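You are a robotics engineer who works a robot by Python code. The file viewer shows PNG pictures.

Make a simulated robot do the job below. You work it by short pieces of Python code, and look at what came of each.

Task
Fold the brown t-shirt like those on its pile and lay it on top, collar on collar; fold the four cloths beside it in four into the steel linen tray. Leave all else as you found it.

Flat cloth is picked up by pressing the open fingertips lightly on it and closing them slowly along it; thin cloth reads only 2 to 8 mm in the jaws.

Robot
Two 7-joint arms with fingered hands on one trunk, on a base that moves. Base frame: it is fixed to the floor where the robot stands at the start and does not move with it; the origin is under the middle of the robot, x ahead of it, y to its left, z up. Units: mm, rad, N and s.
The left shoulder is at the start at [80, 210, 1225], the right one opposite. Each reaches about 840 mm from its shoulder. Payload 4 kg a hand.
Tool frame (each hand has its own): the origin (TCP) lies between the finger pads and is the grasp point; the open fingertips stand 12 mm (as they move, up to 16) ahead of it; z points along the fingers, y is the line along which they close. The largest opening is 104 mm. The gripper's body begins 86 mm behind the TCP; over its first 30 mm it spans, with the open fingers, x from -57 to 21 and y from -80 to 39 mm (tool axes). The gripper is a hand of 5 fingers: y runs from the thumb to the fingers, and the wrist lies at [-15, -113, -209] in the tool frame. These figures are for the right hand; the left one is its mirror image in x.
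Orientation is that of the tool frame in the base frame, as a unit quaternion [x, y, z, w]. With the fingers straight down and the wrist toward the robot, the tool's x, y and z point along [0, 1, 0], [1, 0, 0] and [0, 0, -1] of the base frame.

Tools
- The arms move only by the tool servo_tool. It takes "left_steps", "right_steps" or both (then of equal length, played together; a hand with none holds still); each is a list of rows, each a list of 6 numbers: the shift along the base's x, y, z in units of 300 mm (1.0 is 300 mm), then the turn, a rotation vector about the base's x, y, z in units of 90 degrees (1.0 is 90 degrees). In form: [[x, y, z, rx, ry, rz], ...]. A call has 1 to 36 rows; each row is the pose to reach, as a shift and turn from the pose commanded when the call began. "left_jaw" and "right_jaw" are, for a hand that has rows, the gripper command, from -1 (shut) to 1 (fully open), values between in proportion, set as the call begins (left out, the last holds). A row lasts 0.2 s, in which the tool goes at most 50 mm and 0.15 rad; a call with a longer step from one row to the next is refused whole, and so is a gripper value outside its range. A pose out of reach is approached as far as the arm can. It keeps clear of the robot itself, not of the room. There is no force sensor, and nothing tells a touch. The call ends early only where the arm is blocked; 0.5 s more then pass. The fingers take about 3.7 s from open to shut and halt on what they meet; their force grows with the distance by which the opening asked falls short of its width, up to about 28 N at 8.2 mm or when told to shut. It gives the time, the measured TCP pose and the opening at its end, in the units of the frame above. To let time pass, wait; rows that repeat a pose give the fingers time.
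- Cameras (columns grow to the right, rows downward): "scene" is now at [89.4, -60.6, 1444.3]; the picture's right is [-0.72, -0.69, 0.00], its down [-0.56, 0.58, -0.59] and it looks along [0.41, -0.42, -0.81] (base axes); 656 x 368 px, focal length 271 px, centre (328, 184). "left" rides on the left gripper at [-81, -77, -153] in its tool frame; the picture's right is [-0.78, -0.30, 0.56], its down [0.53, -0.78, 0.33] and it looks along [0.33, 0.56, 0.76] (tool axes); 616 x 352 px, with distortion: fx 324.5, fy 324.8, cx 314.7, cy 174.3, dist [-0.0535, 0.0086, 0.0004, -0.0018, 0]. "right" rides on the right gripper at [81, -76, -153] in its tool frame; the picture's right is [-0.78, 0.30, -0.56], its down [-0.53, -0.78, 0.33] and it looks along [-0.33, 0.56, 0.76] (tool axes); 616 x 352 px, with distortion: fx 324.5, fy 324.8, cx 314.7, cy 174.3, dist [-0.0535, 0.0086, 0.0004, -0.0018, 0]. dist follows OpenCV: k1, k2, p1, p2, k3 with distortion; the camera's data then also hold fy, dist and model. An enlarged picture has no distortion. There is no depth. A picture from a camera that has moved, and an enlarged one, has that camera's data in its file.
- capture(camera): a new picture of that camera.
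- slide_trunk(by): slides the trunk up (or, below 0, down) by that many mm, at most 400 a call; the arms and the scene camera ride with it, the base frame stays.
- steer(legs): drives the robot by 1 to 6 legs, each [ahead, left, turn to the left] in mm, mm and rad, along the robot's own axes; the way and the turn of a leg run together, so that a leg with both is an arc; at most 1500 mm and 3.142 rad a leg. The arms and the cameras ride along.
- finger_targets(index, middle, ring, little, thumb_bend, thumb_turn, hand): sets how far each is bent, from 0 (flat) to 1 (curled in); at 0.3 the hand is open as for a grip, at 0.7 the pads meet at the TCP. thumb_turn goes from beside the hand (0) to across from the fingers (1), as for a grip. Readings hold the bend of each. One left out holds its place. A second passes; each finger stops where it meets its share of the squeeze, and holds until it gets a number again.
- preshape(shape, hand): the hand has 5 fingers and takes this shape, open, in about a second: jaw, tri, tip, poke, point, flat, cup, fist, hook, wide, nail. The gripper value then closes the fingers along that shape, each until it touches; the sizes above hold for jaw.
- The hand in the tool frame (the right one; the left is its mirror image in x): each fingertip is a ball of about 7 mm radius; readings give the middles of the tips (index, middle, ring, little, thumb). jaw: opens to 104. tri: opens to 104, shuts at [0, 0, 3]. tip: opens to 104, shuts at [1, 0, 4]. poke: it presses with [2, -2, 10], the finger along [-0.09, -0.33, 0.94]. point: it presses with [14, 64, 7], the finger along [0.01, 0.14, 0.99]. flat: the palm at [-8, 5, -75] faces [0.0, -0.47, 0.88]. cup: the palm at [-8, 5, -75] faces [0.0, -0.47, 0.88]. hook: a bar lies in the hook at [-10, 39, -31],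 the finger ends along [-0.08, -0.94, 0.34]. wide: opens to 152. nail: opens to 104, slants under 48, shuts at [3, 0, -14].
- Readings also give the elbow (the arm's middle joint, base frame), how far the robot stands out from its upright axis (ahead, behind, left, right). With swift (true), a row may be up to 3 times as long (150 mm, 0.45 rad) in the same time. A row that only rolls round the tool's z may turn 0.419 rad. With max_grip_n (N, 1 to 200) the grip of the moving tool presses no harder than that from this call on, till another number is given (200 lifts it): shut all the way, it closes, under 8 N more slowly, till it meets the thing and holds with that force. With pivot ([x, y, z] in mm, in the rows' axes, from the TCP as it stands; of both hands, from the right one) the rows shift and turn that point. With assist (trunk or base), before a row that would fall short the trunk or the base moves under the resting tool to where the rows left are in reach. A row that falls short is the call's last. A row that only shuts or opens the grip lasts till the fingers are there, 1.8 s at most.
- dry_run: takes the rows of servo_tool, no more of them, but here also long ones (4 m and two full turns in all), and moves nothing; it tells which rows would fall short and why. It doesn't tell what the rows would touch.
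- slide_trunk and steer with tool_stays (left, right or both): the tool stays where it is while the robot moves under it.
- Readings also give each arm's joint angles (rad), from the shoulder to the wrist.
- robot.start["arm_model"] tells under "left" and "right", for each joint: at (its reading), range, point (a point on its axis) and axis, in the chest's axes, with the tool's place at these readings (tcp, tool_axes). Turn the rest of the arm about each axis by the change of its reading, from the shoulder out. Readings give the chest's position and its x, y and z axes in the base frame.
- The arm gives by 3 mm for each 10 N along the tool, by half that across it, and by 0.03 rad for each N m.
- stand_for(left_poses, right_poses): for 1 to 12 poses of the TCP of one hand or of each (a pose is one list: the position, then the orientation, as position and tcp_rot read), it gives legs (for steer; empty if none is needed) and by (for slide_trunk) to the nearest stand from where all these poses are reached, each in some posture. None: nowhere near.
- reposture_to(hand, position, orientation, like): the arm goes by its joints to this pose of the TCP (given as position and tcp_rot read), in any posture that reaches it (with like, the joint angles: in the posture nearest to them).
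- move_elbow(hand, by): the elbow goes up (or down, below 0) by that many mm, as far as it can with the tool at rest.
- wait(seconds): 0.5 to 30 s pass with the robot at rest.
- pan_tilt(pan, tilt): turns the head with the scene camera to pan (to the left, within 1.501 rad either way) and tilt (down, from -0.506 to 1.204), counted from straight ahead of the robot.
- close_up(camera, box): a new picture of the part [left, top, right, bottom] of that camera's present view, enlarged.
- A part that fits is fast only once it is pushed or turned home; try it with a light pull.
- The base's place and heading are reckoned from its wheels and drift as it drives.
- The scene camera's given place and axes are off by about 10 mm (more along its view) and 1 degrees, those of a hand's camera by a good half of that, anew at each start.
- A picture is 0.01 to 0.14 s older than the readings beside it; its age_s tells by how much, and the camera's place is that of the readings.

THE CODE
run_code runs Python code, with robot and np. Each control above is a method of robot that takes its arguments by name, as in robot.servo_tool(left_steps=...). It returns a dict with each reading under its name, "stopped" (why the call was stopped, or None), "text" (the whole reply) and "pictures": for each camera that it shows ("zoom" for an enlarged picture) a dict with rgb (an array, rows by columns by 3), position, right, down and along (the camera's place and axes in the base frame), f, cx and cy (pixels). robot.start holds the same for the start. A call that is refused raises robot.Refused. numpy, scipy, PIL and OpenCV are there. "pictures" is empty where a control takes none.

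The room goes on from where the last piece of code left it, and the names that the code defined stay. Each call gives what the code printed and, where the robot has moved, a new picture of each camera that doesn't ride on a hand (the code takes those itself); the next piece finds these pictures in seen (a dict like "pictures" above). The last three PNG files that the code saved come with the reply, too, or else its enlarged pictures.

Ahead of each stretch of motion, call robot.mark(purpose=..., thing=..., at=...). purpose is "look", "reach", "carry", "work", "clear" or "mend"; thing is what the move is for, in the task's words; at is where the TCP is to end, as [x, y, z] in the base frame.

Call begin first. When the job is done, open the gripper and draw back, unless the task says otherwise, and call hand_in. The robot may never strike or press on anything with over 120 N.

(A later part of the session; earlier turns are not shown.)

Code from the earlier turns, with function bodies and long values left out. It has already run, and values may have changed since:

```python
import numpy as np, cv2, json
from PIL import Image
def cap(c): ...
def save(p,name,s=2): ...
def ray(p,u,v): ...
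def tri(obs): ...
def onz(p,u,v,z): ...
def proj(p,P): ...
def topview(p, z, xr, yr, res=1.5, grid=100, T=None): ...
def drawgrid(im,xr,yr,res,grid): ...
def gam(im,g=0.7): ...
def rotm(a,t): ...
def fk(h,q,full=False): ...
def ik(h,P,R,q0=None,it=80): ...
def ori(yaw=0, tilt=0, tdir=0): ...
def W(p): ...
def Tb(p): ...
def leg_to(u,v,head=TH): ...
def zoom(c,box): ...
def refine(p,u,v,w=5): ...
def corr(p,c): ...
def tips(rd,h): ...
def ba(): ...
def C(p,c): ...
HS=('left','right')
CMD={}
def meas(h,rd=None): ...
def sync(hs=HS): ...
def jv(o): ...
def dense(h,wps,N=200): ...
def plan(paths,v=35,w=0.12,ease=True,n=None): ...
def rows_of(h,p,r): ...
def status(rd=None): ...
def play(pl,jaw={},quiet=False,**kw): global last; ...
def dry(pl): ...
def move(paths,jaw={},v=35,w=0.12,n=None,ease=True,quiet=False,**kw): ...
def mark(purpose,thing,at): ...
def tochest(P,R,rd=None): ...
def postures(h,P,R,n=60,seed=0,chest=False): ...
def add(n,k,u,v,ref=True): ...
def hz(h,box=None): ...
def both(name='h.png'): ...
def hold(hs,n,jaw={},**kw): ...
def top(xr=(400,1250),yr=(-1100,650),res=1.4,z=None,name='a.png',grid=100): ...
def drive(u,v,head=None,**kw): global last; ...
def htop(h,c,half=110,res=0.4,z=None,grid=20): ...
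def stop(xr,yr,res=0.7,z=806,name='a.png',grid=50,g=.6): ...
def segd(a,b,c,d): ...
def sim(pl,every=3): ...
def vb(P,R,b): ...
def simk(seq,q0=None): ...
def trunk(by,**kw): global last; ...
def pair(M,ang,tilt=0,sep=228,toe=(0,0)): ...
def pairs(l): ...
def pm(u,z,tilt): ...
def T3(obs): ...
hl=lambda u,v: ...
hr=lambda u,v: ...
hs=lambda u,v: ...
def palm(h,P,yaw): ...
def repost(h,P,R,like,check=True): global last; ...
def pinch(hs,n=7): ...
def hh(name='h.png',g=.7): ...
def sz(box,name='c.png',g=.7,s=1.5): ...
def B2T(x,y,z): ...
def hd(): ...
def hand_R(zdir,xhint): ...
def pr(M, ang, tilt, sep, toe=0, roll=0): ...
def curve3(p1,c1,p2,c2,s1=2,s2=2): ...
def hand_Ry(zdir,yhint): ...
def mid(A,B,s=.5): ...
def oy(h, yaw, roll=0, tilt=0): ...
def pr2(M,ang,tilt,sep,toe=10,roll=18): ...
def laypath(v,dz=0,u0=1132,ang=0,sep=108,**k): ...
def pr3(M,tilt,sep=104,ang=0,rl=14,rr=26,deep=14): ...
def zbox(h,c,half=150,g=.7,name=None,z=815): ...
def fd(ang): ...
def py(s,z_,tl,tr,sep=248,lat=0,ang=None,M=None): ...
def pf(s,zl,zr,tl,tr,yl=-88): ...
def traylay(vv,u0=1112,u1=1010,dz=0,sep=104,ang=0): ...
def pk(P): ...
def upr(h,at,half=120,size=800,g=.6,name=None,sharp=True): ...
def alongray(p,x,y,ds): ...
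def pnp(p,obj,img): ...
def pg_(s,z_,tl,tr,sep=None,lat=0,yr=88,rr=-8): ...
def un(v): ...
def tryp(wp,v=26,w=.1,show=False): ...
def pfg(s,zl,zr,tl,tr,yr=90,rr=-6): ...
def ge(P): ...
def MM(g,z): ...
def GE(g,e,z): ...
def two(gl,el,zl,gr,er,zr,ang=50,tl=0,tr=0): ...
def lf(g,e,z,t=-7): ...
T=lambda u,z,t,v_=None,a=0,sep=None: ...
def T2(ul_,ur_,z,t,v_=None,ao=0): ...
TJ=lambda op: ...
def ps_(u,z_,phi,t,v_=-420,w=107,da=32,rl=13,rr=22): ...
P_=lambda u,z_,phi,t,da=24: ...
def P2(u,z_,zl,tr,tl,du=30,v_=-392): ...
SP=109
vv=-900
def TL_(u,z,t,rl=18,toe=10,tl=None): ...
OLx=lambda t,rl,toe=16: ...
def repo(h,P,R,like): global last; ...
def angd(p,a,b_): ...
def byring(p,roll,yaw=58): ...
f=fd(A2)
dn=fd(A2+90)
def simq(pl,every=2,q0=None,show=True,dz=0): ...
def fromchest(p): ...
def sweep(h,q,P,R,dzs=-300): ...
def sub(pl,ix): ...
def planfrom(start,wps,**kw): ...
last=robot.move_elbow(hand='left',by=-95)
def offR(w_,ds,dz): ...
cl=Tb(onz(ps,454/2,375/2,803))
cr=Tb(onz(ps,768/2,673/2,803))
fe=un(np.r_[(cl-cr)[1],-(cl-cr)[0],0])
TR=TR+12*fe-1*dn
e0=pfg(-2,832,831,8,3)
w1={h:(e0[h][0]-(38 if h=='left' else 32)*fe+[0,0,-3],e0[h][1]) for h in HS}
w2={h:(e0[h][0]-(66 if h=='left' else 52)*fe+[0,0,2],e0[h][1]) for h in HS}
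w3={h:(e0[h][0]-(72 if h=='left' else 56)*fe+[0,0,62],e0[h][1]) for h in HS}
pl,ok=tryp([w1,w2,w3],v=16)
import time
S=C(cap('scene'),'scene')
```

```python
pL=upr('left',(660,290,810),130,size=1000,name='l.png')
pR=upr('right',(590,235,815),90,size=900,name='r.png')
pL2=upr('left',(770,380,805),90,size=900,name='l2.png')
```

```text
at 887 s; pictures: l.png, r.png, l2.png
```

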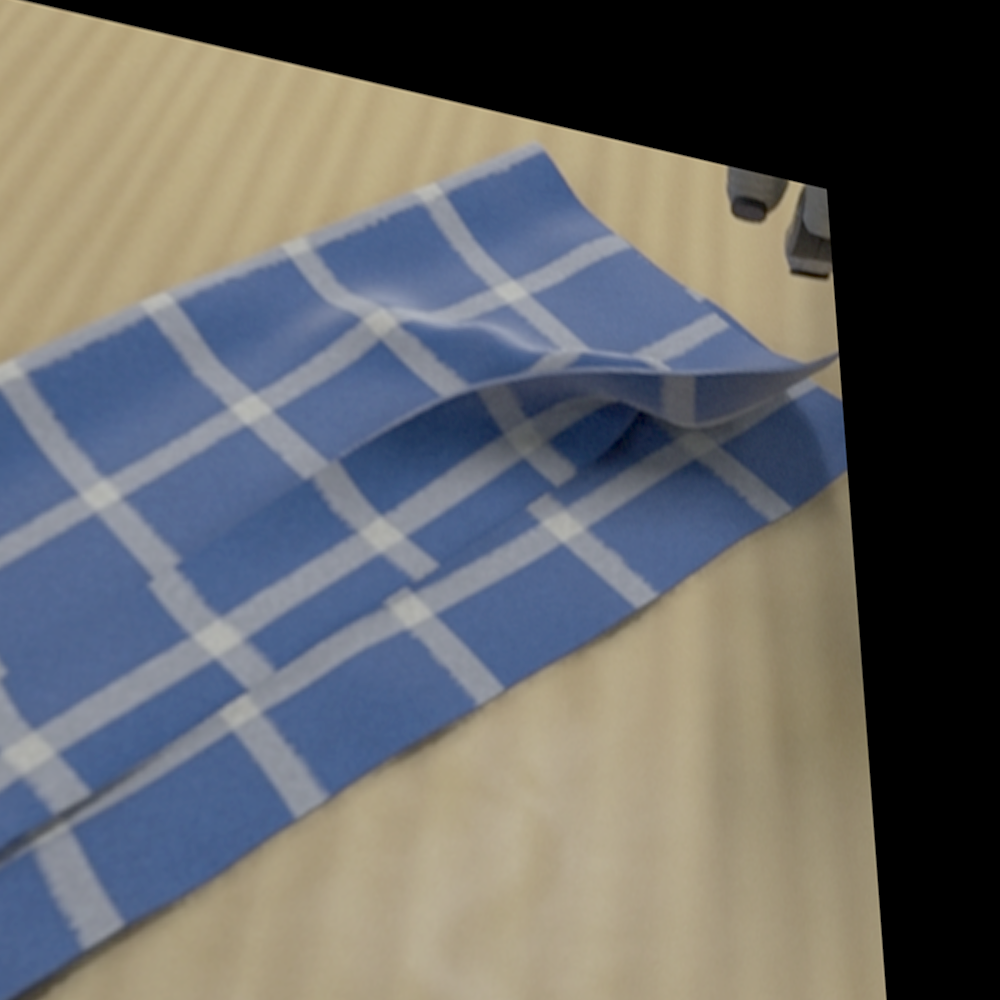

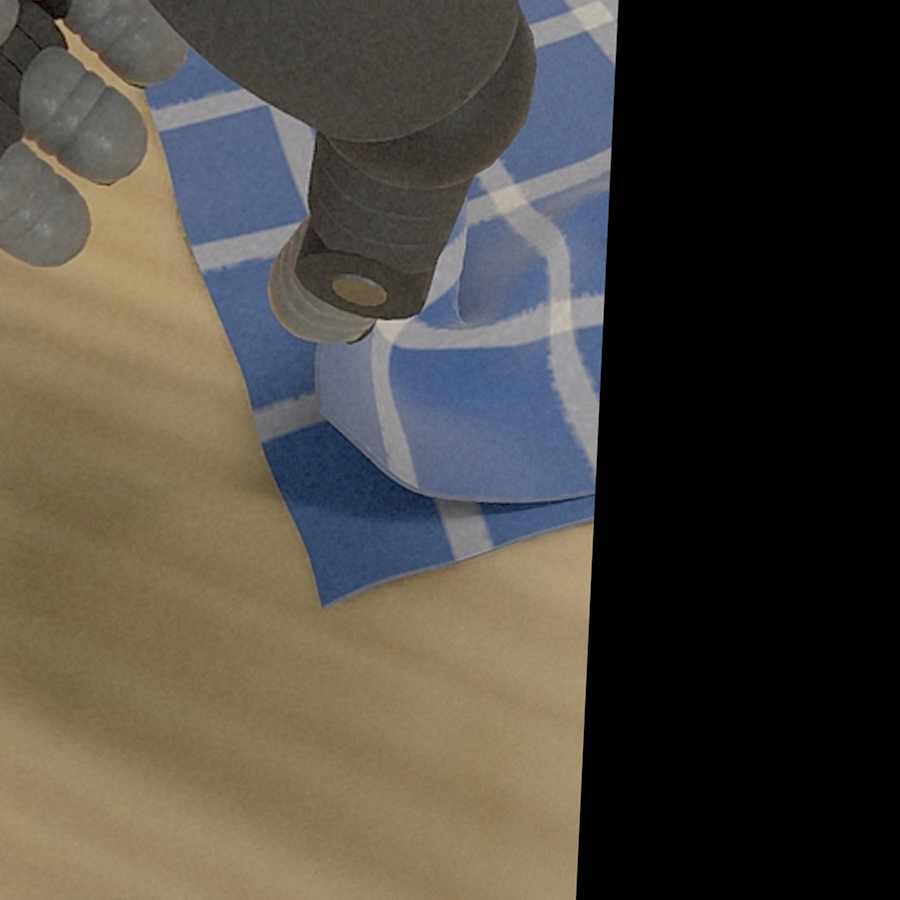

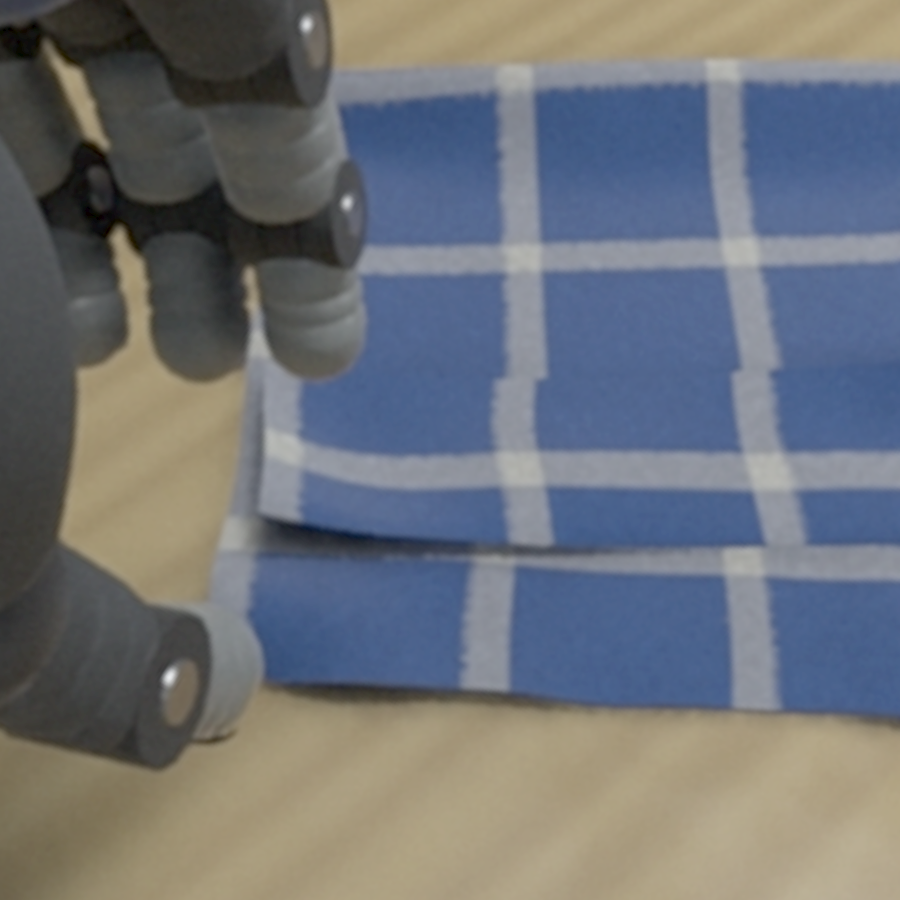

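```python
cr3=np.r_[cr[:2],0.];fe3=np.r_[fe[:2],0.];dn3=np.r_[dn[:2],0.]
print(cr3,fe3,dn3)
Bm=np.linalg.inv(np.stack([fe3[:2],dn3[:2]],1))
def AC(P): P=np.array(P,float);x=Bm@(P[:2]-cr3[:2]);return np.array([x[0],x[1],P[2]]).round(1)
def PA(a,c,z): return cr3+a*fe3+c*dn3+[0,0,z]
print('cam',AC(Tb(pL['position'])))
for nm,px in [('low s1',(778,512)),('low s2',(645,603)),('low s3',(490,697)),('low s4',(315,808)),('low s5',(103,938))]:
    print(nm,AC(Tb(onz(pL,*px,802.5))))
for nm,px in [('fold s2',(567,478)),('fold s3',(428,573)),('fold s4',(262,675)),('fold s5',(70,805)),('x s1',(512,290)),('x s2',(380,320)),('x s3',(252,408)),('x s4',(102,495)),('s1 2nd',(570,345))]:
    print(nm,AC(Tb(onz(pL,*px,808))))
for nm,px in [('e s1',(680,375)),('e s2',(485,387)),('e s3',(330,462)),('e s4',(170,570)),('corner',(835,355)),('e 1.5',(580,372)),('e2.5',(410,415))]:
    print(nm,[tuple(AC(Tb(onz(pL,*px,z)))) for z in (810,820,830,840,850)])
print([j['range'] for j in robot.start['arm_model']['right']['joints']] if 'joints' in robot.start['arm_model']['right'] else robot.start['arm_model']['right'])
print(last['right_fingertips'],[k for k in last if 'right' in k])
```

```text
[553.997 245.801   0.   ] [ 0.69  -0.724  0.   ] [0.707 0.707 0.   ]
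cam [-124.   237.9 1046.6]
low s1 [ -0.6  47.  802.5]
low s2 [ -0.7  95.5 802.5]
low s3 [  1.9 142.9 802.5]
low s4 [  3.4 190.5 802.5]
low s5 [  5.9 239.9 802.5]
fold s2 [ 40.1  87.2 808. ]
fold s3 [ 37.2 135.3 808. ]
fold s4 [ 36.9 183.4 808. ]
fold s5 [ 34.  232.9 808. ]
x s1 [111.5  49.7 808. ]
x s2 [125.2  90.3 808. ]
x s3 [116.1 140.4 808. ]
x s4 [112.1 188.3 808. ]
s1 2nd [ 80.5  52.  808. ]
e s1 [(np.float64(49.2), np.float64(36.9), np.float64(810.0)), (np.float64(41.8), np.float64(45.4), np.float64(820.0)), (np.float64(34.5), np.float64(53.9), np.float64(830.0)), (np.float64(27.2), np.float64(62.4), np.float64(840.0)), (np.float64(19.9), np.float64(70.9), np.float64(850.0))]
e s2 [(np.float64(80.2), np.float64(84.3), np.float64(810.0)), (np.float64(71.5), np.float64(90.8), np.float64(820.0)), (np.float64(62.9), np.float64(97.3), np.float64(830.0)), (np.float64(54.3), np.float64(103.8), np.float64(840.0)), (np.float64(45.6), np.float64(110.3), np.float64(850.0))]
e s3 [(np.float64(82.9), np.float64(135.1), np.float64(810.0)), (np.float64(74.2), np.float64(139.4), np.float64(820.0)), (np.float64(65.4), np.float64(143.8), np.float64(830.0)), (np.float64(56.7), np.float64(148.1), np.float64(840.0)), (np.float64(47.9), np.float64(152.5), np.float64(850.0))]
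e s4 [(np.float64(76.6), np.float64(186.3), np.float64(810.0)), (np.float64(68.1), np.float64(188.5), np.float64(820.0)), (np.float64(59.6), np.float64(190.7), np.float64(830.0)), (np.float64(51.1), np.float64(192.9), np.float64(840.0)), (np.float64(42.7), np.float64(195.0), np.float64(850.0))]
corner [(np.float64(27.1), np.float64(-4.9), np.float64(810.0)), (np.float64(20.7), np.float64(5.3), np.float64(820.0)), (np.float64(14.3), np.float64(15.6), np.float64(830.0)), (np.float64(7.9), np.float64(25.9), np.float64(840.0)), (np.float64(1.6), np.float64(36.1), np.float64(850.0))]
e 1.5 [(np.float64(68.1), np.float64(58.8), np.float64(810.0)), (np.float64(59.9), np.float64(66.4), np.float64(820.0)), (np.float64(51.8), np.float64(74.0), np.float64(830.0)), (np.float64(43.7), np.float64(81.5), np.float64(840.0)), (np.float64(35.6), np.float64(89.1), np.float64(850.0))]
e2.5 [(np.float64(84.2), np.float64(107.8), np.float64(810.0)), (np.float64(75.4), np.float64(113.3), np.float64(820.0)), (np.float64(66.6), np.float64(118.8), np.float64(830.0)), (np.float64(57.8), np.float64(124.3), np.float64(840.0)), (np.float64(49.0), np.float64(129.8), np.float64(850.0))]
{'at': [0.87616, 0.01326, 0.29775, 2.31832, 0.64019, -1.96489, -0.8121], 'range': [[-1.8675, 1.8675], [-1.15192, 2.16421], [-2.56563, 2.56563], [0.03491, 2.56563], [-2.86234, 2.86234], [-2.00713, 2.00713], [-3.00197, 3.00197]], 'point': [[77.9, -208.7, 70.4], [78.1, -208.8, 0.4], [79.0, -209.8, -89.6], [73.3, -193.7, -299.8], [94.5, -245.2, -219.1], [150.9, -381.6, -78.3], [193.1, -381.6, -134.2]], 'axis': [[0.0016, -0.001, -1.0], [-0.7683, -0.6401, -0.0006], [0.0101, -0.0112, -0.9999], [-0.9222, -0.3867, -0.005], [0.2766, -0.6687, 0.6901], [-0.5782, -0.6895, -0.4363], [0.6025, -0.0002, -0.7981]], 'slides': [False, False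, False, False, False, False, False], 'tcp': [264.6, -366.7, -287.5], 'tool_axes': [[-0.0016, 1.0, -0.0015], [1.0, 0.0016, 0.0008], [0.0008, -0.0015, -1.0]]}
[[6.3, 20.8, 3.4], [-11.7, 20.6, 3.7], [-27.0, 19.9, -0.4], [-42.4, 23.5, -12.3], [0.0, -22.3, 3.5]] ['right_position', 'right_tcp_rot', 'right_opening', 'right_shape', 'right_bend', 'right_fingertips', 'right_joint angles', 'right_elbow', "right joints allow a turn about the tool's z of"]
at 887 s; pictures: none, as the robot has not moved
```

```python
import linecache,re
FRc=Tb(onz(pL,540,148,808));print('right fold corner',FRc.round(1),AC(FRc))
pq=upr('left',(860,330,808),60,size=700,name='l.png')
FLc=np.array([877.,334,808])
def gp(al,ar,zl,zr,tl=0,tr=0,yl=-8,yr=96,cl_=270,cr_=15,rl=14,rr=0):
    return {'left':(PA(al,cl_,zl),oy('left',yl,rl,tl)),'right':(PA(ar,cr_,zr),oy('right',yr,rr,tr))}
print(AC(FLc))
seq=[gp(110,120,870,875),gp(148,155,830,830),gp(148,155,810,810),gp(130,137,870,870),gp(70,75,945,945),gp(110,115,900,900,-5,8),gp(155,162,830,830,-15,20),gp(160,167,822,822,-18,22),gp(185,190,880,880,-10,10),pr2(PA(78,143,860),43.6,0.5,130),pr2(PA(78,143,808),43.6,0.5,130)]
pl,ok=tryp(seq);q3,w3=simq(pl,every=4);print(w3)
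```

```text
right fold corner [664.4 119.  808. ] [167.7  -7.5 808. ]
[166.1 294.8 808. ]
41 every row is in reach
0  l e0 elb[ 219.  413. -173.] q[ 0.88  0.96 -1.57  1.48  1.43 -0.83 -0.36] | r e0 elb[ 132. -457. -161.] q[ 1.28  0.98 -1.91  1.99 -1.77  1.    2.21] |
4  l e0 elb[ 256.  382. -171.] q[ 0.69  0.96 -1.55  1.46  0.98 -0.77  0.34] | r e0 elb[ 147. -461. -147.] q[ 1.23  1.04 -1.79  1.8  -1.57  1.11  2.  ] |
8  l e0 elb[ 294.  318. -180.] q[ 0.38  0.93 -1.42  1.28  0.59 -0.9   0.92] | r e0 elb[ 173. -458. -139.] q[ 1.13  1.08 -1.71  1.55 -1.43  1.23  1.8 ] |
12  l e0 elb[ 308.  272. -184.] q[ 0.18  0.92 -1.38  0.97  0.59 -0.72  0.92] | r e0 elb[ 184. -441. -159.] q[ 1.07  1.   -1.71  1.29 -1.42  1.22  1.59] |
16  l e0 elb[ 298.  328. -168.] q[ 0.41  0.99 -1.39  1.39  0.63 -1.02  0.94] | r e0 elb[ 174. -465. -124.] q[ 1.14  1.14 -1.67  1.65 -1.41  1.26  1.9 ] |
20  l e0 elb[ 303.  329. -161.] q[ 0.41  1.02 -1.37  1.39  0.71 -1.07  0.91] | r e0 elb[ 162. -465. -133.] q[ 1.18  1.1  -1.65  1.65 -1.34  1.28  1.84] |
24  l e0 elb[ 336.  244. -152.] q[ 0.05  1.06 -1.28  0.78  0.95 -0.93  0.69] | r e0 elb[ 173. -432. -176.] q[ 1.09  0.94 -1.58  1.09 -1.16  1.42  1.33] |
28  l e0 elb[ 349.  226. -129.] q[-0.02  1.14 -1.27  0.74  0.94 -0.93  0.74] | r e0 elb[ 192. -449. -140.] q[ 1.05  1.08 -1.56  1.16 -1.19  1.41  1.48] |
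32  l e0 elb[ 316.  281. -170.] q[ 0.21  0.97 -1.46  1.35  0.45 -1.2   1.51] | r e0 elb[ 218. -434. -141.] q[ 0.94  1.08 -1.58  1.17 -1.23  1.19  1.9 ] |
36  l e0 elb[ 267.  285. -222.] q[ 0.27  0.73 -1.64  1.7   0.03 -1.61  2.02] | r e0 elb[ 252. -412. -138.] q[ 0.79  1.09 -1.63  1.18 -1.32  0.96  2.39] |
40  l e0 elb[ 250.  276. -238.] q[ 0.26  0.64 -1.72  1.56 -0.08 -1.53  2.16] | r e0 elb[ 252. -393. -162.] q[ 0.74  0.99 -1.65  1.05 -1.33  0.88  2.37] |
0.22363986393657484
at 887 s; pictures: scene, l.png
```

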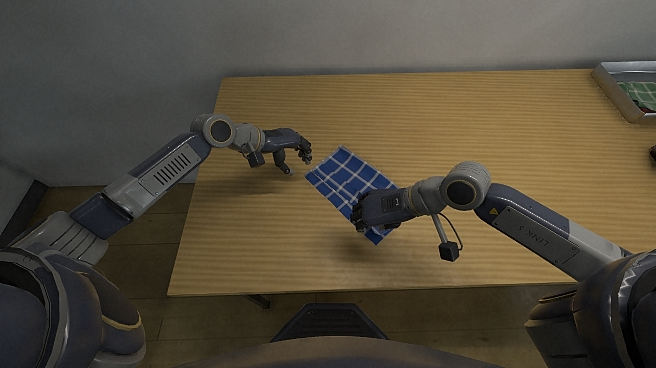

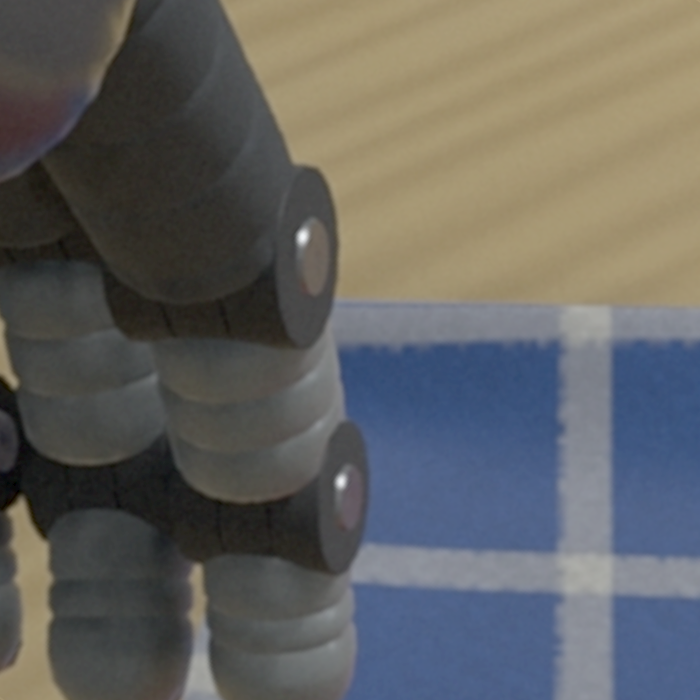

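```python
print(vv,SP)
off=np.array([-40,1158,112.])
def sh(w_): return {h:(w_[h][0]+off,w_[h][1]) for h in HS}
SP=130;vv=-897
seq2=[pr2(PA(78,143,808),43.6,0.5,130),pr2(PA(78,143,1000),43.6,10,130),pr2(B2T(620,0,1075),hd(),28,SP),sh(T(1060,1010,45)),sh(T2(1131,1155,970,51)),sh(T2(1116,1134,935,48)),sh(T(1061,904,38)),sh(T(1018,868,18)),sh(T(1010,960,18))]
pl2=plan(pairs(seq+seq2),v=26,w=.1);q4,w4=simq(pl2,every=6);print(w4)
```

```text
-900 109
0  l e0 elb[ 219.  413. -173.] q[ 0.88  0.96 -1.57  1.48  1.43 -0.83 -0.36] | r e0 elb[ 132. -457. -161.] q[ 1.28  0.98 -1.91  1.99 -1.77  1.    2.21] |
6  l e0 elb[ 274.  354. -177.] q[ 0.55  0.94 -1.49  1.4   0.77 -0.83  0.65] | r e0 elb[ 158. -461. -143.] q[ 1.19  1.06 -1.75  1.69 -1.49  1.17  1.91] |
12  l e0 elb[ 308.  271. -185.] q[ 0.17  0.92 -1.38  0.96  0.59 -0.72  0.92] | r e0 elb[ 184. -440. -160.] q[ 1.06  1.   -1.71  1.28 -1.42  1.22  1.58] |
18  l e0 elb[ 288.  351. -164.] q[ 0.51  1.   -1.39  1.54  0.66 -1.11  0.93] | r e0 elb[ 174. -470. -113.] q[ 1.15  1.18 -1.65  1.79 -1.4   1.26  2.04] |
24  l e0 elb[ 334.  251. -153.] q[ 0.08  1.05 -1.29  0.83  0.93 -0.94  0.71] | r e0 elb[ 171. -435. -175.] q[ 1.1   0.95 -1.59  1.13 -1.17  1.41  1.36] |
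30  l e0 elb[ 341.  248. -141.] q[ 0.07  1.1  -1.35  0.96  0.75 -0.99  1.07] | r e0 elb[ 199. -446. -140.] q[ 1.02  1.08 -1.56  1.15 -1.2   1.34  1.63] |
36  l e0 elb[ 270.  287. -219.] q[ 0.28  0.75 -1.63  1.69  0.06 -1.57  1.98] | r e0 elb[ 250. -413. -138.] q[ 0.8   1.09 -1.62  1.18 -1.31  0.98  2.35] |
42  l e0 elb[ 259.  272. -233.] q[ 0.22  0.67 -1.68  1.63 -0.08 -1.64  2.13] | r e0 elb[ 244. -407. -153.] q[ 0.8   1.03 -1.64  1.16 -1.33  0.88  2.4 ] |
48  l e0 elb[369. 237. -73.] q[ 0.02  1.32 -1.69  1.88  0.53 -1.98  2.38] | r e0 elb[ 234. -448.  -93.] q[ 0.92  1.26 -1.51  1.47 -1.26  0.97  2.62] |
54  l e0 elb[329. 377.   1.] q[ 0.52  1.56 -1.8   1.98  0.39 -1.28  1.95] | r e0 elb[ 275. -397.  128.] q[ 0.7   1.97 -2.19  1.71 -0.75 -0.08  2.98] |
60  l e0 elb[314. 396.  24.] q[ 0.6   1.63 -1.82  1.55  0.37 -0.54  1.63] | r e0 elb[ 308. -310.  165.] q[ 0.37  2.1  -2.48  1.58 -0.24 -0.45  2.89] |
66  l e0 elb[369. 287. -15.] q[ 0.19  1.51 -1.71  0.98  0.11 -0.42  1.67] | r e0 elb[ 311. -392.   50.] q[ 0.61  1.7  -2.04  1.11 -0.94 -0.19  2.98] |
72  l e0 elb[ 341.  136. -124.] q[-0.27  1.21  0.04  0.25 -1.26  0.1   1.29] | r e0 elb[ 352. -257. -113.] q[ 0.14  1.24 -0.46  0.21 -0.99  0.41  1.46] |
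78  l e0 elb[375. 254. -20.] q[ 0.08  1.47 -2.    0.8   0.41 -0.28  1.73] | r e0 elb[ 284. -337. -177.] q[ 0.49  0.98 -0.9   0.95 -2.09  0.53  2.98] |
84  l e0 elb[364. 228.  93.] q[ 0.01  1.83 -2.4   0.92  1.61 -0.23  1.11] | r e0 elb[ 309. -263. -185.] q[ 0.21  0.97 -0.2   1.05 -2.54  1.1   2.98] |
85  l e0 elb[361. 233.  98.] q[ 0.03  1.85 -2.36  0.92  1.66 -0.27  1.04] | r e0 elb[ 314. -258. -179.] q[ 0.19  1.   -0.16  1.05 -2.57  1.14  2.98] |
0.25530458876764817
at 887 s; pictures: none, as the robot has not moved
```

```python
q0={h:np.array(last[h+'_joint angles']) for h in HS};q0['right']=q0['right']*[1,1,1,1,1,-1,1]+[0,0,0,0,np.pi,0,-np.pi]
q4,w4=simq(pl2,every=6,q0=q0);print(w4)
Pc,Rc=tochest(PA(130,20,905),oy('right',96,0,0));qa=ik('right',Pc,Rc,q0['right'])[0];print(qa.round(2))
qs=np.array(last['right_joint angles'])
for t in np.linspace(0,1,9):
    p_,r_=fk('right',qs+(qa-qs)*t,True)[:2];print(round(t,2),(p_+[Tb(last['chest position'])[0],Tb(last['chest position'])[1],last['chest position'][2]]).round(0))
```

```text
0  l e0 elb[ 219.  413. -173.] q[ 0.88  0.96 -1.57  1.48  1.43 -0.83 -0.36] | r e0 elb[ 132. -457. -161.] q[ 1.28  0.98 -1.91  1.99  1.37 -1.   -0.93] |
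6  l e0 elb[ 274.  354. -177.] q[ 0.55  0.94 -1.49  1.4   0.77 -0.83  0.65] | r e0 elb[ 158. -461. -143.] q[ 1.19  1.06 -1.75  1.69  1.65 -1.17 -1.24] |
12  l e0 elb[ 308.  271. -185.] q[ 0.17  0.92 -1.38  0.96  0.59 -0.72  0.92] | r e0 elb[ 184. -440. -160.] q[ 1.06  1.   -1.71  1.28  1.72 -1.21 -1.56] |
18  l e0 elb[ 288.  351. -164.] q[ 0.51  1.   -1.39  1.54  0.66 -1.11  0.93] | r e0 elb[ 174. -470. -113.] q[ 1.15  1.18 -1.65  1.79  1.74 -1.26 -1.1 ] |
24  l e0 elb[ 334.  251. -153.] q[ 0.08  1.05 -1.29  0.83  0.93 -0.94  0.71] | r e0 elb[ 171. -435. -175.] q[ 1.1   0.95 -1.59  1.13  1.97 -1.41 -1.78] |
30  l e0 elb[ 341.  248. -141.] q[ 0.07  1.1  -1.35  0.96  0.75 -0.99  1.07] | r e0 elb[ 199. -446. -140.] q[ 1.02  1.08 -1.56  1.15  1.94 -1.34 -1.51] |
36  l e0 elb[ 270.  287. -219.] q[ 0.28  0.75 -1.63  1.69  0.06 -1.57  1.98] | r e0 elb[ 250. -413. -138.] q[ 0.8   1.09 -1.62  1.18  1.83 -0.97 -0.8 ] |
42  l e0 elb[ 259.  272. -233.] q[ 0.22  0.67 -1.68  1.63 -0.08 -1.64  2.13] | r e0 elb[ 244. -407. -154.] q[ 0.8   1.03 -1.64  1.16  1.81 -0.88 -0.74] |
48  l e0 elb[369. 237. -73.] q[ 0.02  1.32 -1.69  1.88  0.53 -1.98  2.38] | r e0 elb[ 234. -448.  -93.] q[ 0.92  1.26 -1.51  1.47  1.88 -0.97 -0.52] |
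54  l e0 elb[329. 377.   1.] q[ 0.52  1.56 -1.8   1.98  0.39 -1.28  1.95] | r e0 elb[ 246. -452.  -52.] q[ 0.9   1.39 -1.61  1.71  1.22 -0.54  0.44] |
60  l e0 elb[314. 396.  24.] q[ 0.6   1.63 -1.82  1.55  0.37 -0.54  1.63] | r e0 elb[ 282. -407.  -97.] q[ 0.7   1.25 -1.43  1.58  0.52 -0.67  0.97] |
66  l e0 elb[369. 287. -15.] q[ 0.19  1.51 -1.71  0.98  0.11 -0.42  1.67] | r e0 elb[ 297. -409.  -47.] q[ 0.67  1.41 -1.55  1.11  0.79 -0.14  0.75] |
72  l e0 elb[ 341.  136. -124.] q[-0.27  1.21  0.04  0.25 -1.26  0.1   1.29] | r e0 elb[ 365. -283.  -48.] q[ 0.19  1.38 -2.01  0.21  0.89  0.4   1.09] |
78  l e0 elb[375. 254. -20.] q[ 0.08  1.47 -2.    0.8   0.41 -0.28  1.73] | r e0 elb[ 327. -378.   -4.] q[ 0.54  1.52 -2.07  0.95  1.15  0.03  0.89] |
84  l e0 elb[364. 228.  93.] q[ 0.01  1.83 -2.4   0.92  1.61 -0.23  1.11] | r e0 elb[ 327. -326.  121.] q[ 0.4   1.93 -2.55  1.05  0.55  0.21  2.12] |
85  l e0 elb[361. 233.  98.] q[ 0.03  1.85 -2.36  0.92  1.66 -0.27  1.04] | r e0 elb[ 323. -324.  131.] q[ 0.4   1.96 -2.55  1.05  0.47  0.22  2.21] |
0.24512549939254868
[ 1.1   1.15 -1.66  1.55  1.77 -1.27 -1.31]
0.0 [568. 267. 894.]
0.12 [607. 322. 954.]
0.25 [ 681.  328. 1014.]
0.38 [ 764.  283. 1042.]
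0.5 [ 821.  211. 1021.]
0.62 [829. 147. 967.]
0.75 [790. 117. 911.]
0.88 [725. 128. 885.]
1.0 [658. 164. 906.]
at 887 s; pictures: none, as the robot has not moved
```

```python
mark('mend','blue cloth (flap folded back)',PA(150,12,810))
repo('right',PA(130,20,905),oy('right',96,0,0),qa.tolist())
last=robot.preshape(shape='tip',hand='right');last=robot.preshape(shape='tip',hand='left')
g1=gp(149,153,838,838,cl_=274,cr_=12)
pl=plan({'left':[(PA(90,285,878),mid(CMD['left'][1],g1['left'][1],.6)),g1['left']],'right':[(PA(143,15,865),g1['right'][1]),g1['right']]},v=28)
r=dry(pl)
if 'every row is in reach' in r['text']:
    play(pl,{'left':40,'right':40},max_grip_n=200)
    for h in HS: print(h,[AC(t).tolist() for t in Tb(tips(last,h))])
    ql=upr('left',PA(150,275,808),70,name='l.png');qr=upr('right',PA(153,12,808),70,name='r.png');ps=sz([290,120,450,260],'s.png',s=2,g=.6)
```

```text
left [737.7 447.1 894. ] err [-0.1  0.5  0. ] [-0.003 -0.002  0.002] open 34.3 elbow [ 452.  776. 1079.] q [ 0.91  0.95 -1.57  1.49  1.47 -0.85 -0.43]
right [658.6 165.7 904.7] err [ 0.8 -0.1 -0.3] [ 0.  0. -0.] open 28.8 elbow [ 429. -105. 1138.] q [ 1.1   1.17 -1.68  1.56  1.79 -1.25 -1.31]
t 892.2 base [245. 361.] 0.5 chest z 1254.2 stopped None
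8 rows: every row is in reach
left fingertips at the last pose, as now bent (base frame): [[961.0, -57.0, 836.0], [919.0, -9.0, 878.0], [926.0, 9.0, 882.0], [931.0, 19.0, 884.0], [862.0, 3.0, 836.0]]
right fingertips at the last pose, as now bent (base frame): [[688.0, -73.0, 836.0], [679.0, -134.0, 885.0], [693.0, -143.0, 893.0], [703.0, -148.0, 899.0], [654.0, -185.0, 836.0]]
left [850.1 331.1 837.8] err [-0.4 -0.6 -0.2] [-0.003  0.002  0.   ] open 40.6 elbow [ 553.  641. 1077.] q [ 0.21  0.95 -1.38  1.03  0.62 -0.78  0.92]
right [667.8 143.  837.7] err [-0.2 -0.5 -0.3] [ 0.002  0.001 -0.   ] open 40.3 elbow [ 425.  -92. 1111.] q [ 1.09  1.06 -1.74  1.37  1.76 -1.21 -1.5 ]
t 896.6 base [245. 361.] 0.5 chest z 1253.6 stopped None
left [[171.9, 289.4, 833.5], [133.5, 286.5, 881.6], [121.1, 298.5, 885.6], [112.2, 307.1, 888.1], [128.1, 255.9, 834.9]]
right [[132.7, 27.9, 832.3], [162.3, 16.0, 884.3], [175.2, 27.2, 893.9], [183.0, 36.0, 899.5], [175.1, -5.0, 834.9]]
at 897 s; pictures: scene, l.png, r.png, s.png
```

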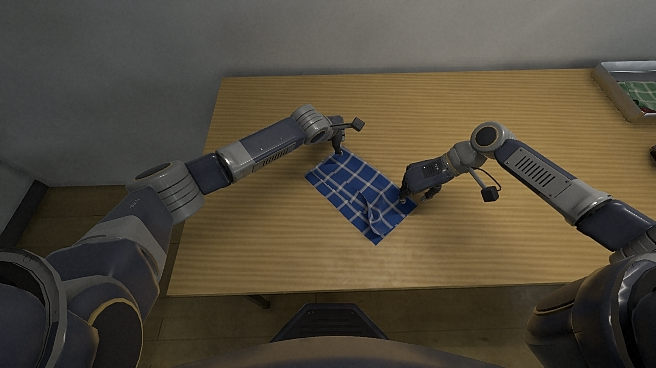

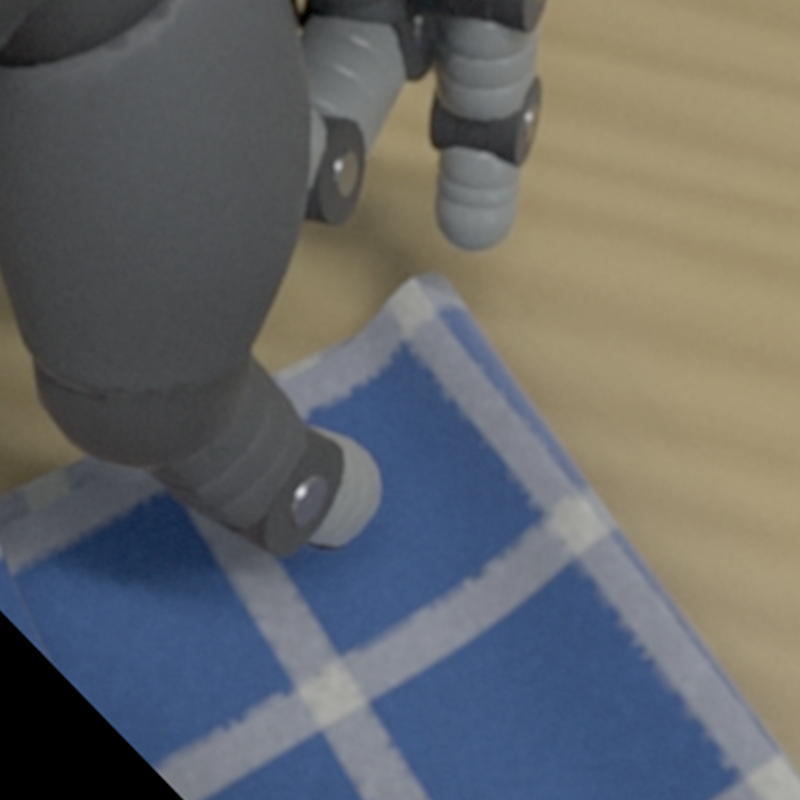

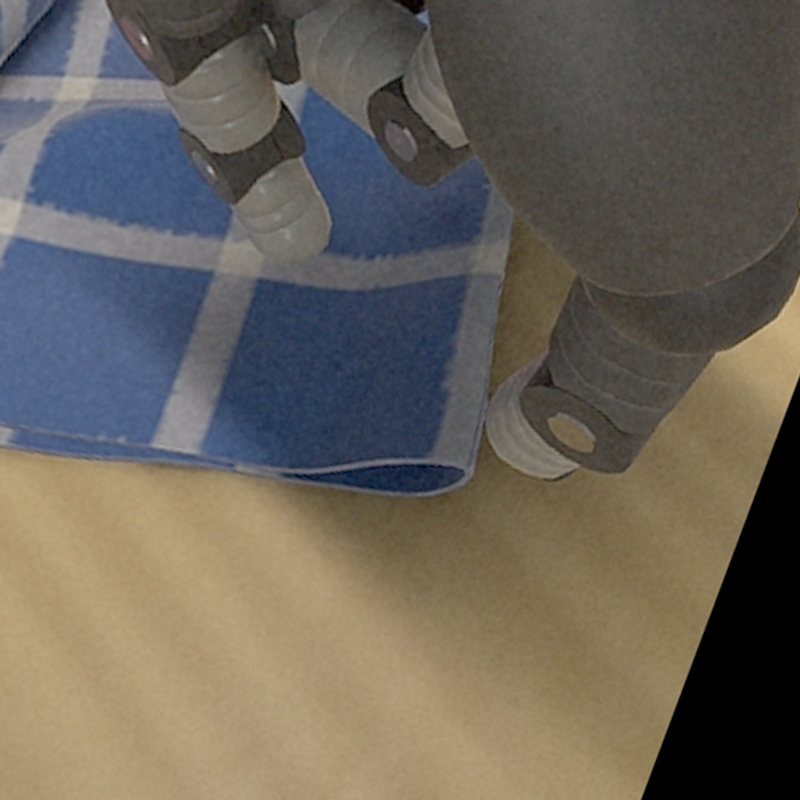

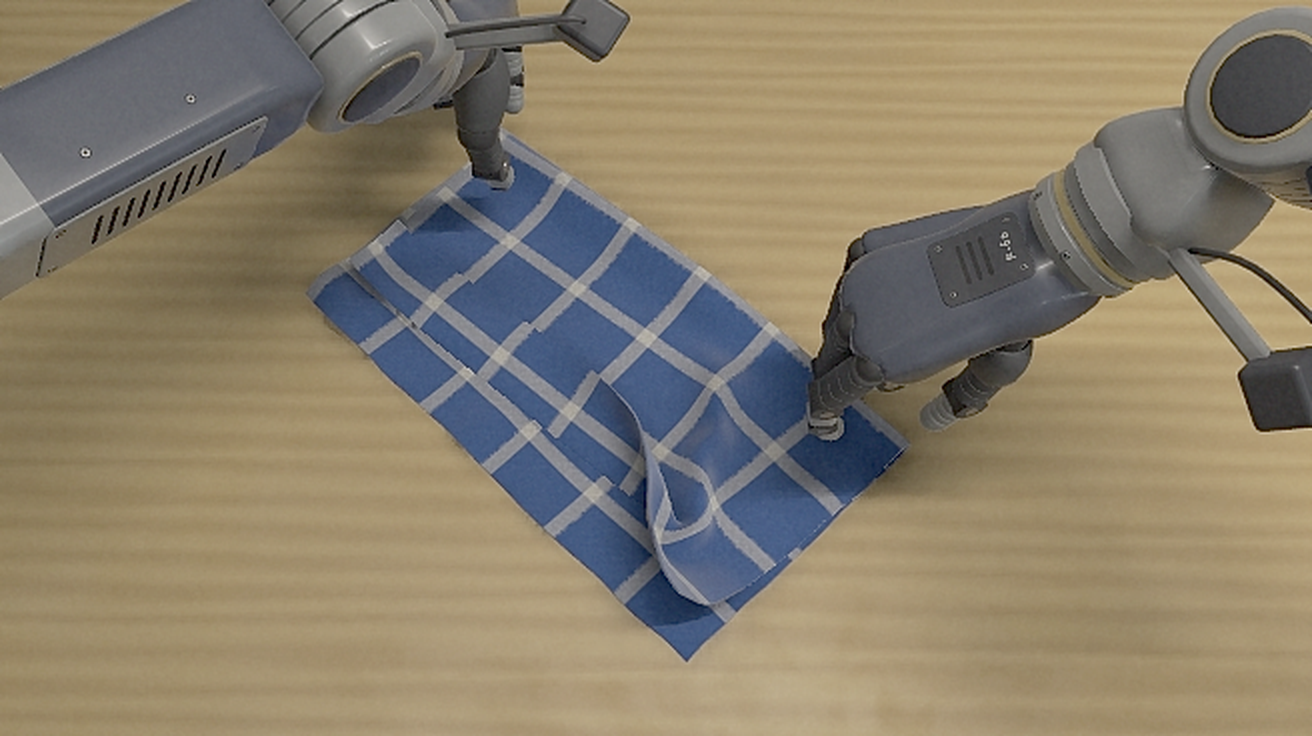

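```python
for z in (806,812,818): print(z,'L',AC(Tb(onz(ql,428,275,z))),AC(Tb(onz(ql,460,295,z))),'R',AC(Tb(onz(qr,470,475,z))),AC(Tb(onz(ps,908/2,443/2,z))))
a,e=T3([(qr,470,470),(ps,908/2,443/2)]);print(AC(a),e)
a,e=T3([(ql,578,525),(ps,564/2,180/2)]);print('L x',AC(a),e)
a,e=T3([(ql,335,692),(ps,512/2,240/2)]);print('L x2',AC(a),e)
print(proj(ql,tips(last,'left'))[[0,4]].round(),proj(qr,tips(last,'right'))[[0,4]].round())
```

```text
806 L [167.3 296.4 806. ] [170.4 289.9 806. ] R [166.1  -0.3 806. ] [170.2  -2.1 806. ]
812 L [165.4 293.2 812. ] [168.4 287.  812. ] R [165.9  -3.4 812. ] [166.6  -2.8 812. ]
818 L [163.5 290.1 818. ] [166.5 284.  818. ] R [165.8  -6.5 818. ] [163.   -3.4 818. ]
[165.9  -2.9 813.1] [0.1, 0.1]
L x [164.2 239.6 811.5] [0.5, 0.5]
L x2 [117.3 235.  801.8] [0.7, 0.7]
[[477. 209.]
 [329. 485.]] [[286. 231.]
 [540. 420.]]
at 897 s; pictures: none, as the robot has not moved
```

```python
CL_,CR_=269,22
G=lambda al,ar,zl,zr,tl=0,tr=0: gp(al,ar,zl,zr,tl,tr,cl_=CL_,cr_=CR_)
g2=G(152,153,810.5,811)
mark('reach','blue cloth (corners of the fold)',g2['right'][0])
move(pairs([G(152,153,824,824),g2]),v=10,max_grip_n=14,quiet=True)
for h in HS: print(h,[AC(t).tolist() for t in Tb(tips(last,h))[[0,4]]])
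pinch(HS,9)
a=gam(upr('left',PA(152,269,812),50,size=600)['rgb'],.6);b=gam(upr('right',PA(153,22,812),50,size=600)['rgb'],.6)
mark('mend','blue cloth (lift so the flap drops open)',PA(75,22,945))
move(pairs([G(146,147,845,845)]),v=12)
c=gam(upr('left',PA(146,269,835),60,size=600)['rgb'],.6);d=gam(upr('right',PA(146,22,835),60,size=600)['rgb'],.6)
Image.fromarray(np.vstack([np.hstack([a,b]),np.hstack([c,d])])).save('h.png');ps=sz([290,120,450,260],'s.png',s=2,g=.6)
```

```text
left [[174.9, 285.1, 808.3], [129.8, 251.1, 809.8]]
right [[132.7, 38.3, 809.5], [174.7, 5.8, 809.6]]
left tips [-1.8, -1.3, 2.5] [8.7, -3.7, -50.0] [-2.3, -15.6, 2.7]
right tips [0.8, 15.3, 4.2] [-9.6, -3.9, -48.7] [0.2, -0.8, 3.1]
left [845.  329.8 844.8] err [ 0.1 -0.5 -0.2] [-0.003  0.002  0.   ] open 0.0 elbow [ 551.  645. 1078.] q [ 0.22  0.96 -1.39  1.07  0.61 -0.8   0.94]
right [671.1 154.5 844.8] err [ 0.1 -0.4 -0.2] [ 0.  0. -0.] open 7.1 elbow [ 433.  -90. 1114.] q [ 1.07  1.08 -1.73  1.38  1.76 -1.2  -1.46]
t 901.9 base [245. 361.] 0.5 chest z 1253.5 stopped None
at 902 s; pictures: scene, r.png, h.png, s.png
```

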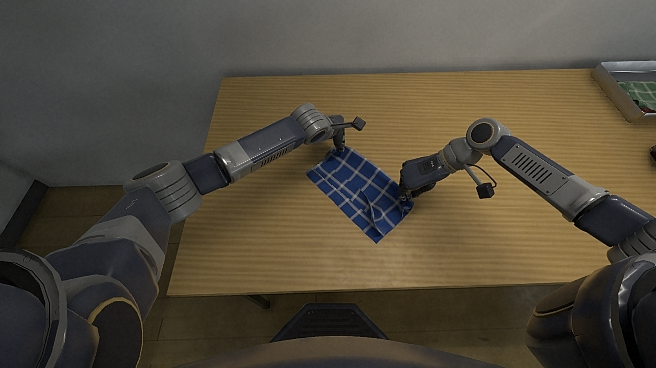

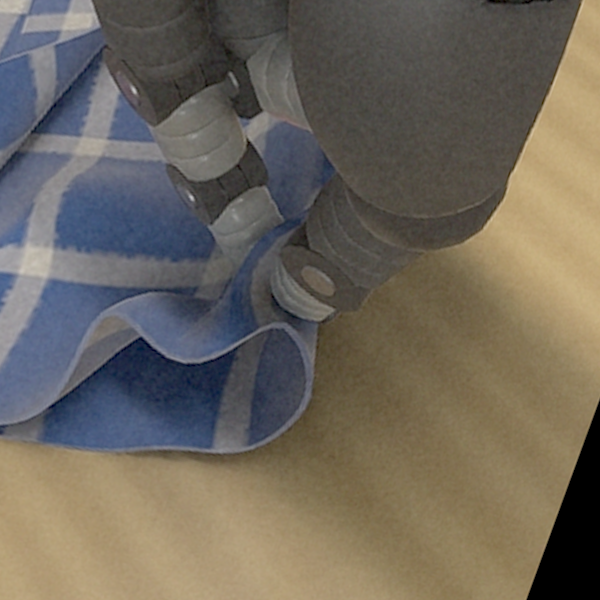

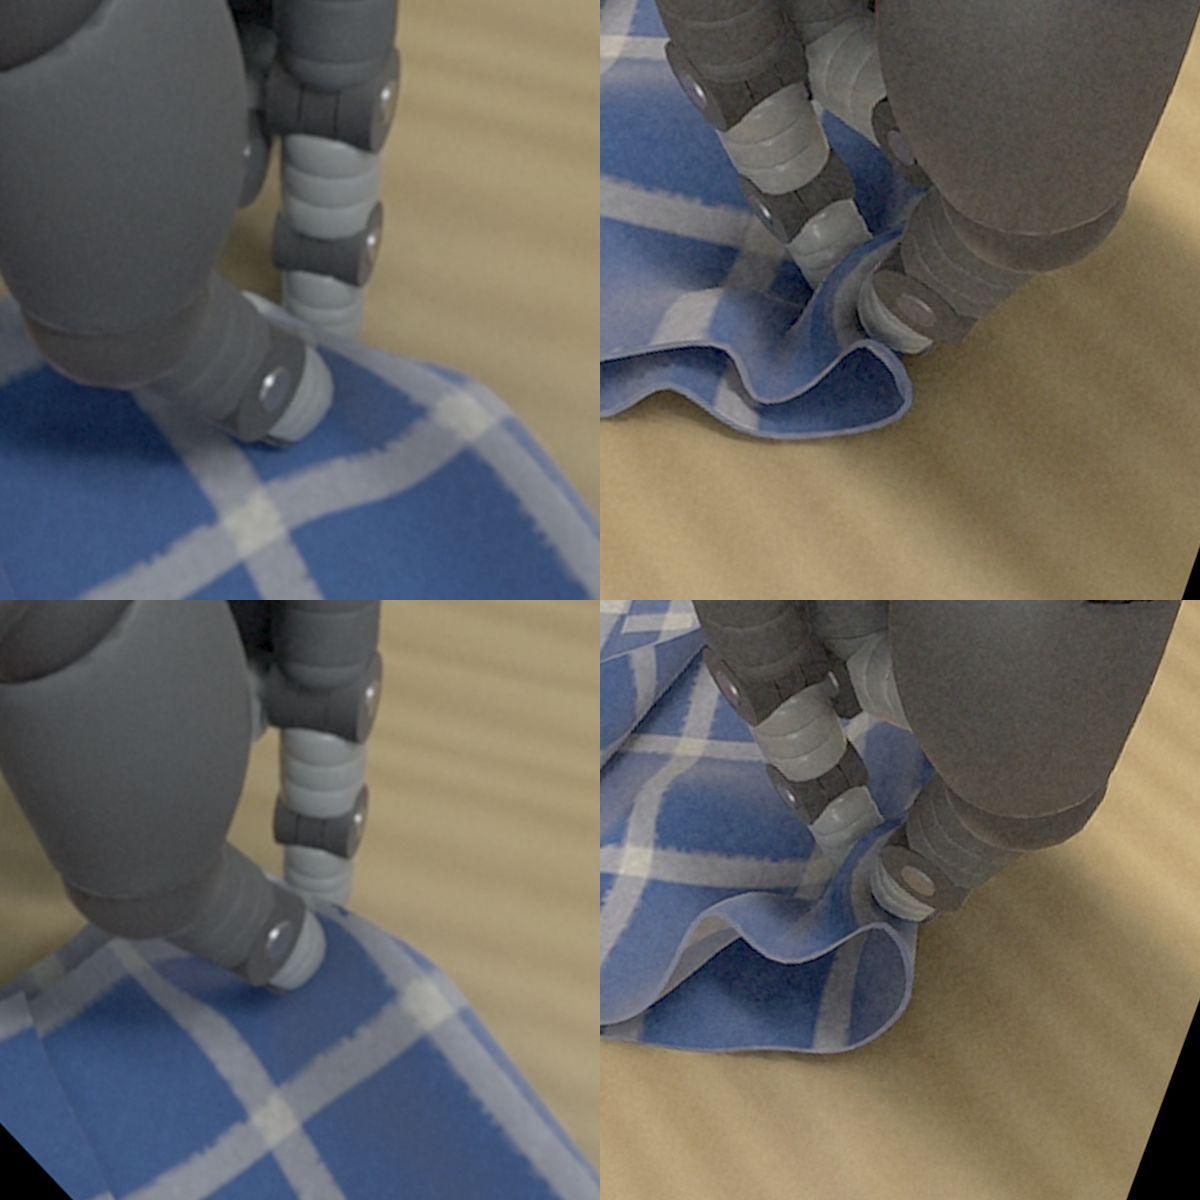

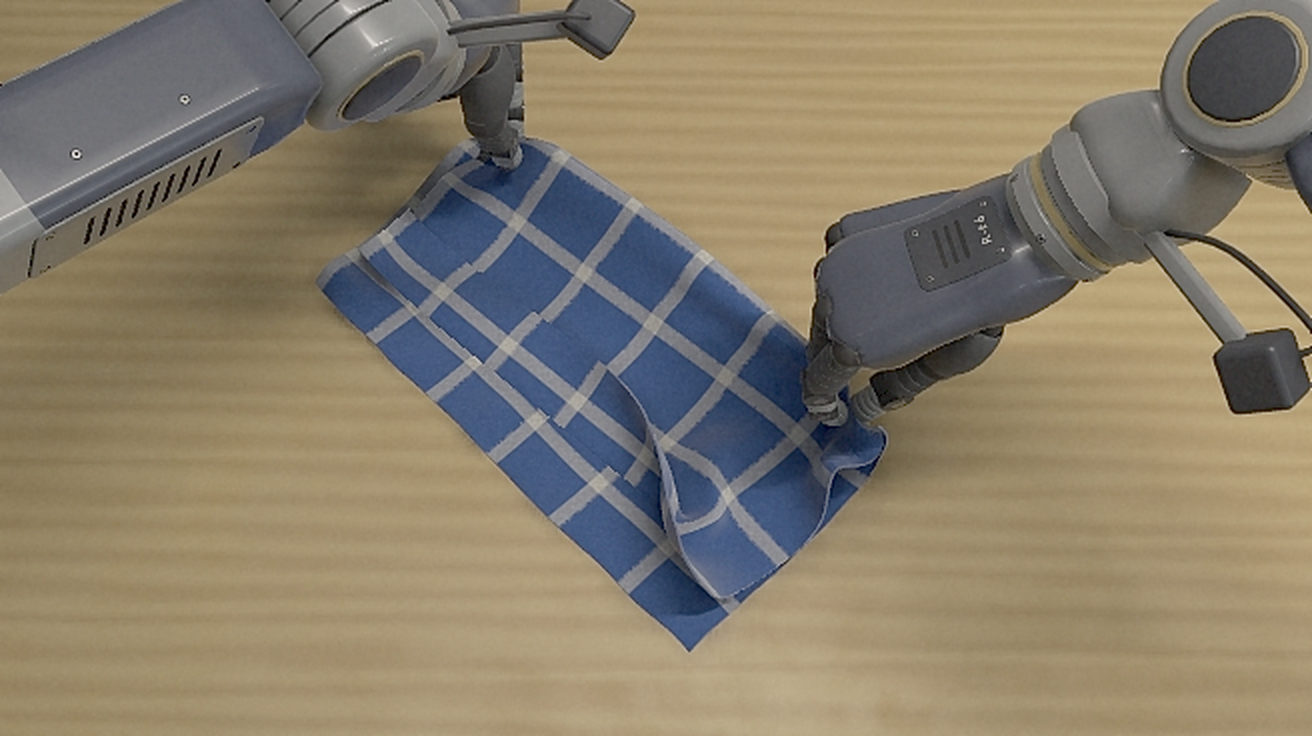

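```python
CL_,CR_=270,21
wp=[G(134,135,885,885),G(116,117,925,925),G(105,106,952,952)]
pl,ok=tryp(wp,v=20)
if ok:
    play(pl);time.sleep(1)
    ps=sz([280,100,460,260],'s.png',s=2,g=.6)
    ql=upr('left',PA(80,170,870),150,name='l.png');qr=upr('right',PA(80,60,870),130,name='r.png')
```

```text
7 every row is in reach
left [817.3 360.6 952.1] err [-0.1 -0.1  0.1] [-0.004  0.001  0.   ] open 0.0 elbow [ 551.  692. 1107.] q [ 0.4   1.07 -1.36  1.44  0.7  -1.09  0.95]
right [642.3 183.9 952.8] err [ 0.4 -0.   0.8] [ 0.001 -0.002 -0.002] open 7.1 elbow [ 429. -112. 1156.] q [ 1.11  1.24 -1.62  1.7   1.82 -1.28 -1.16]
t 904.0 base [245. 361.] 0.5 chest z 1254.0 stopped None
at 906 s; pictures: scene, s.png, l.png, r.png
```

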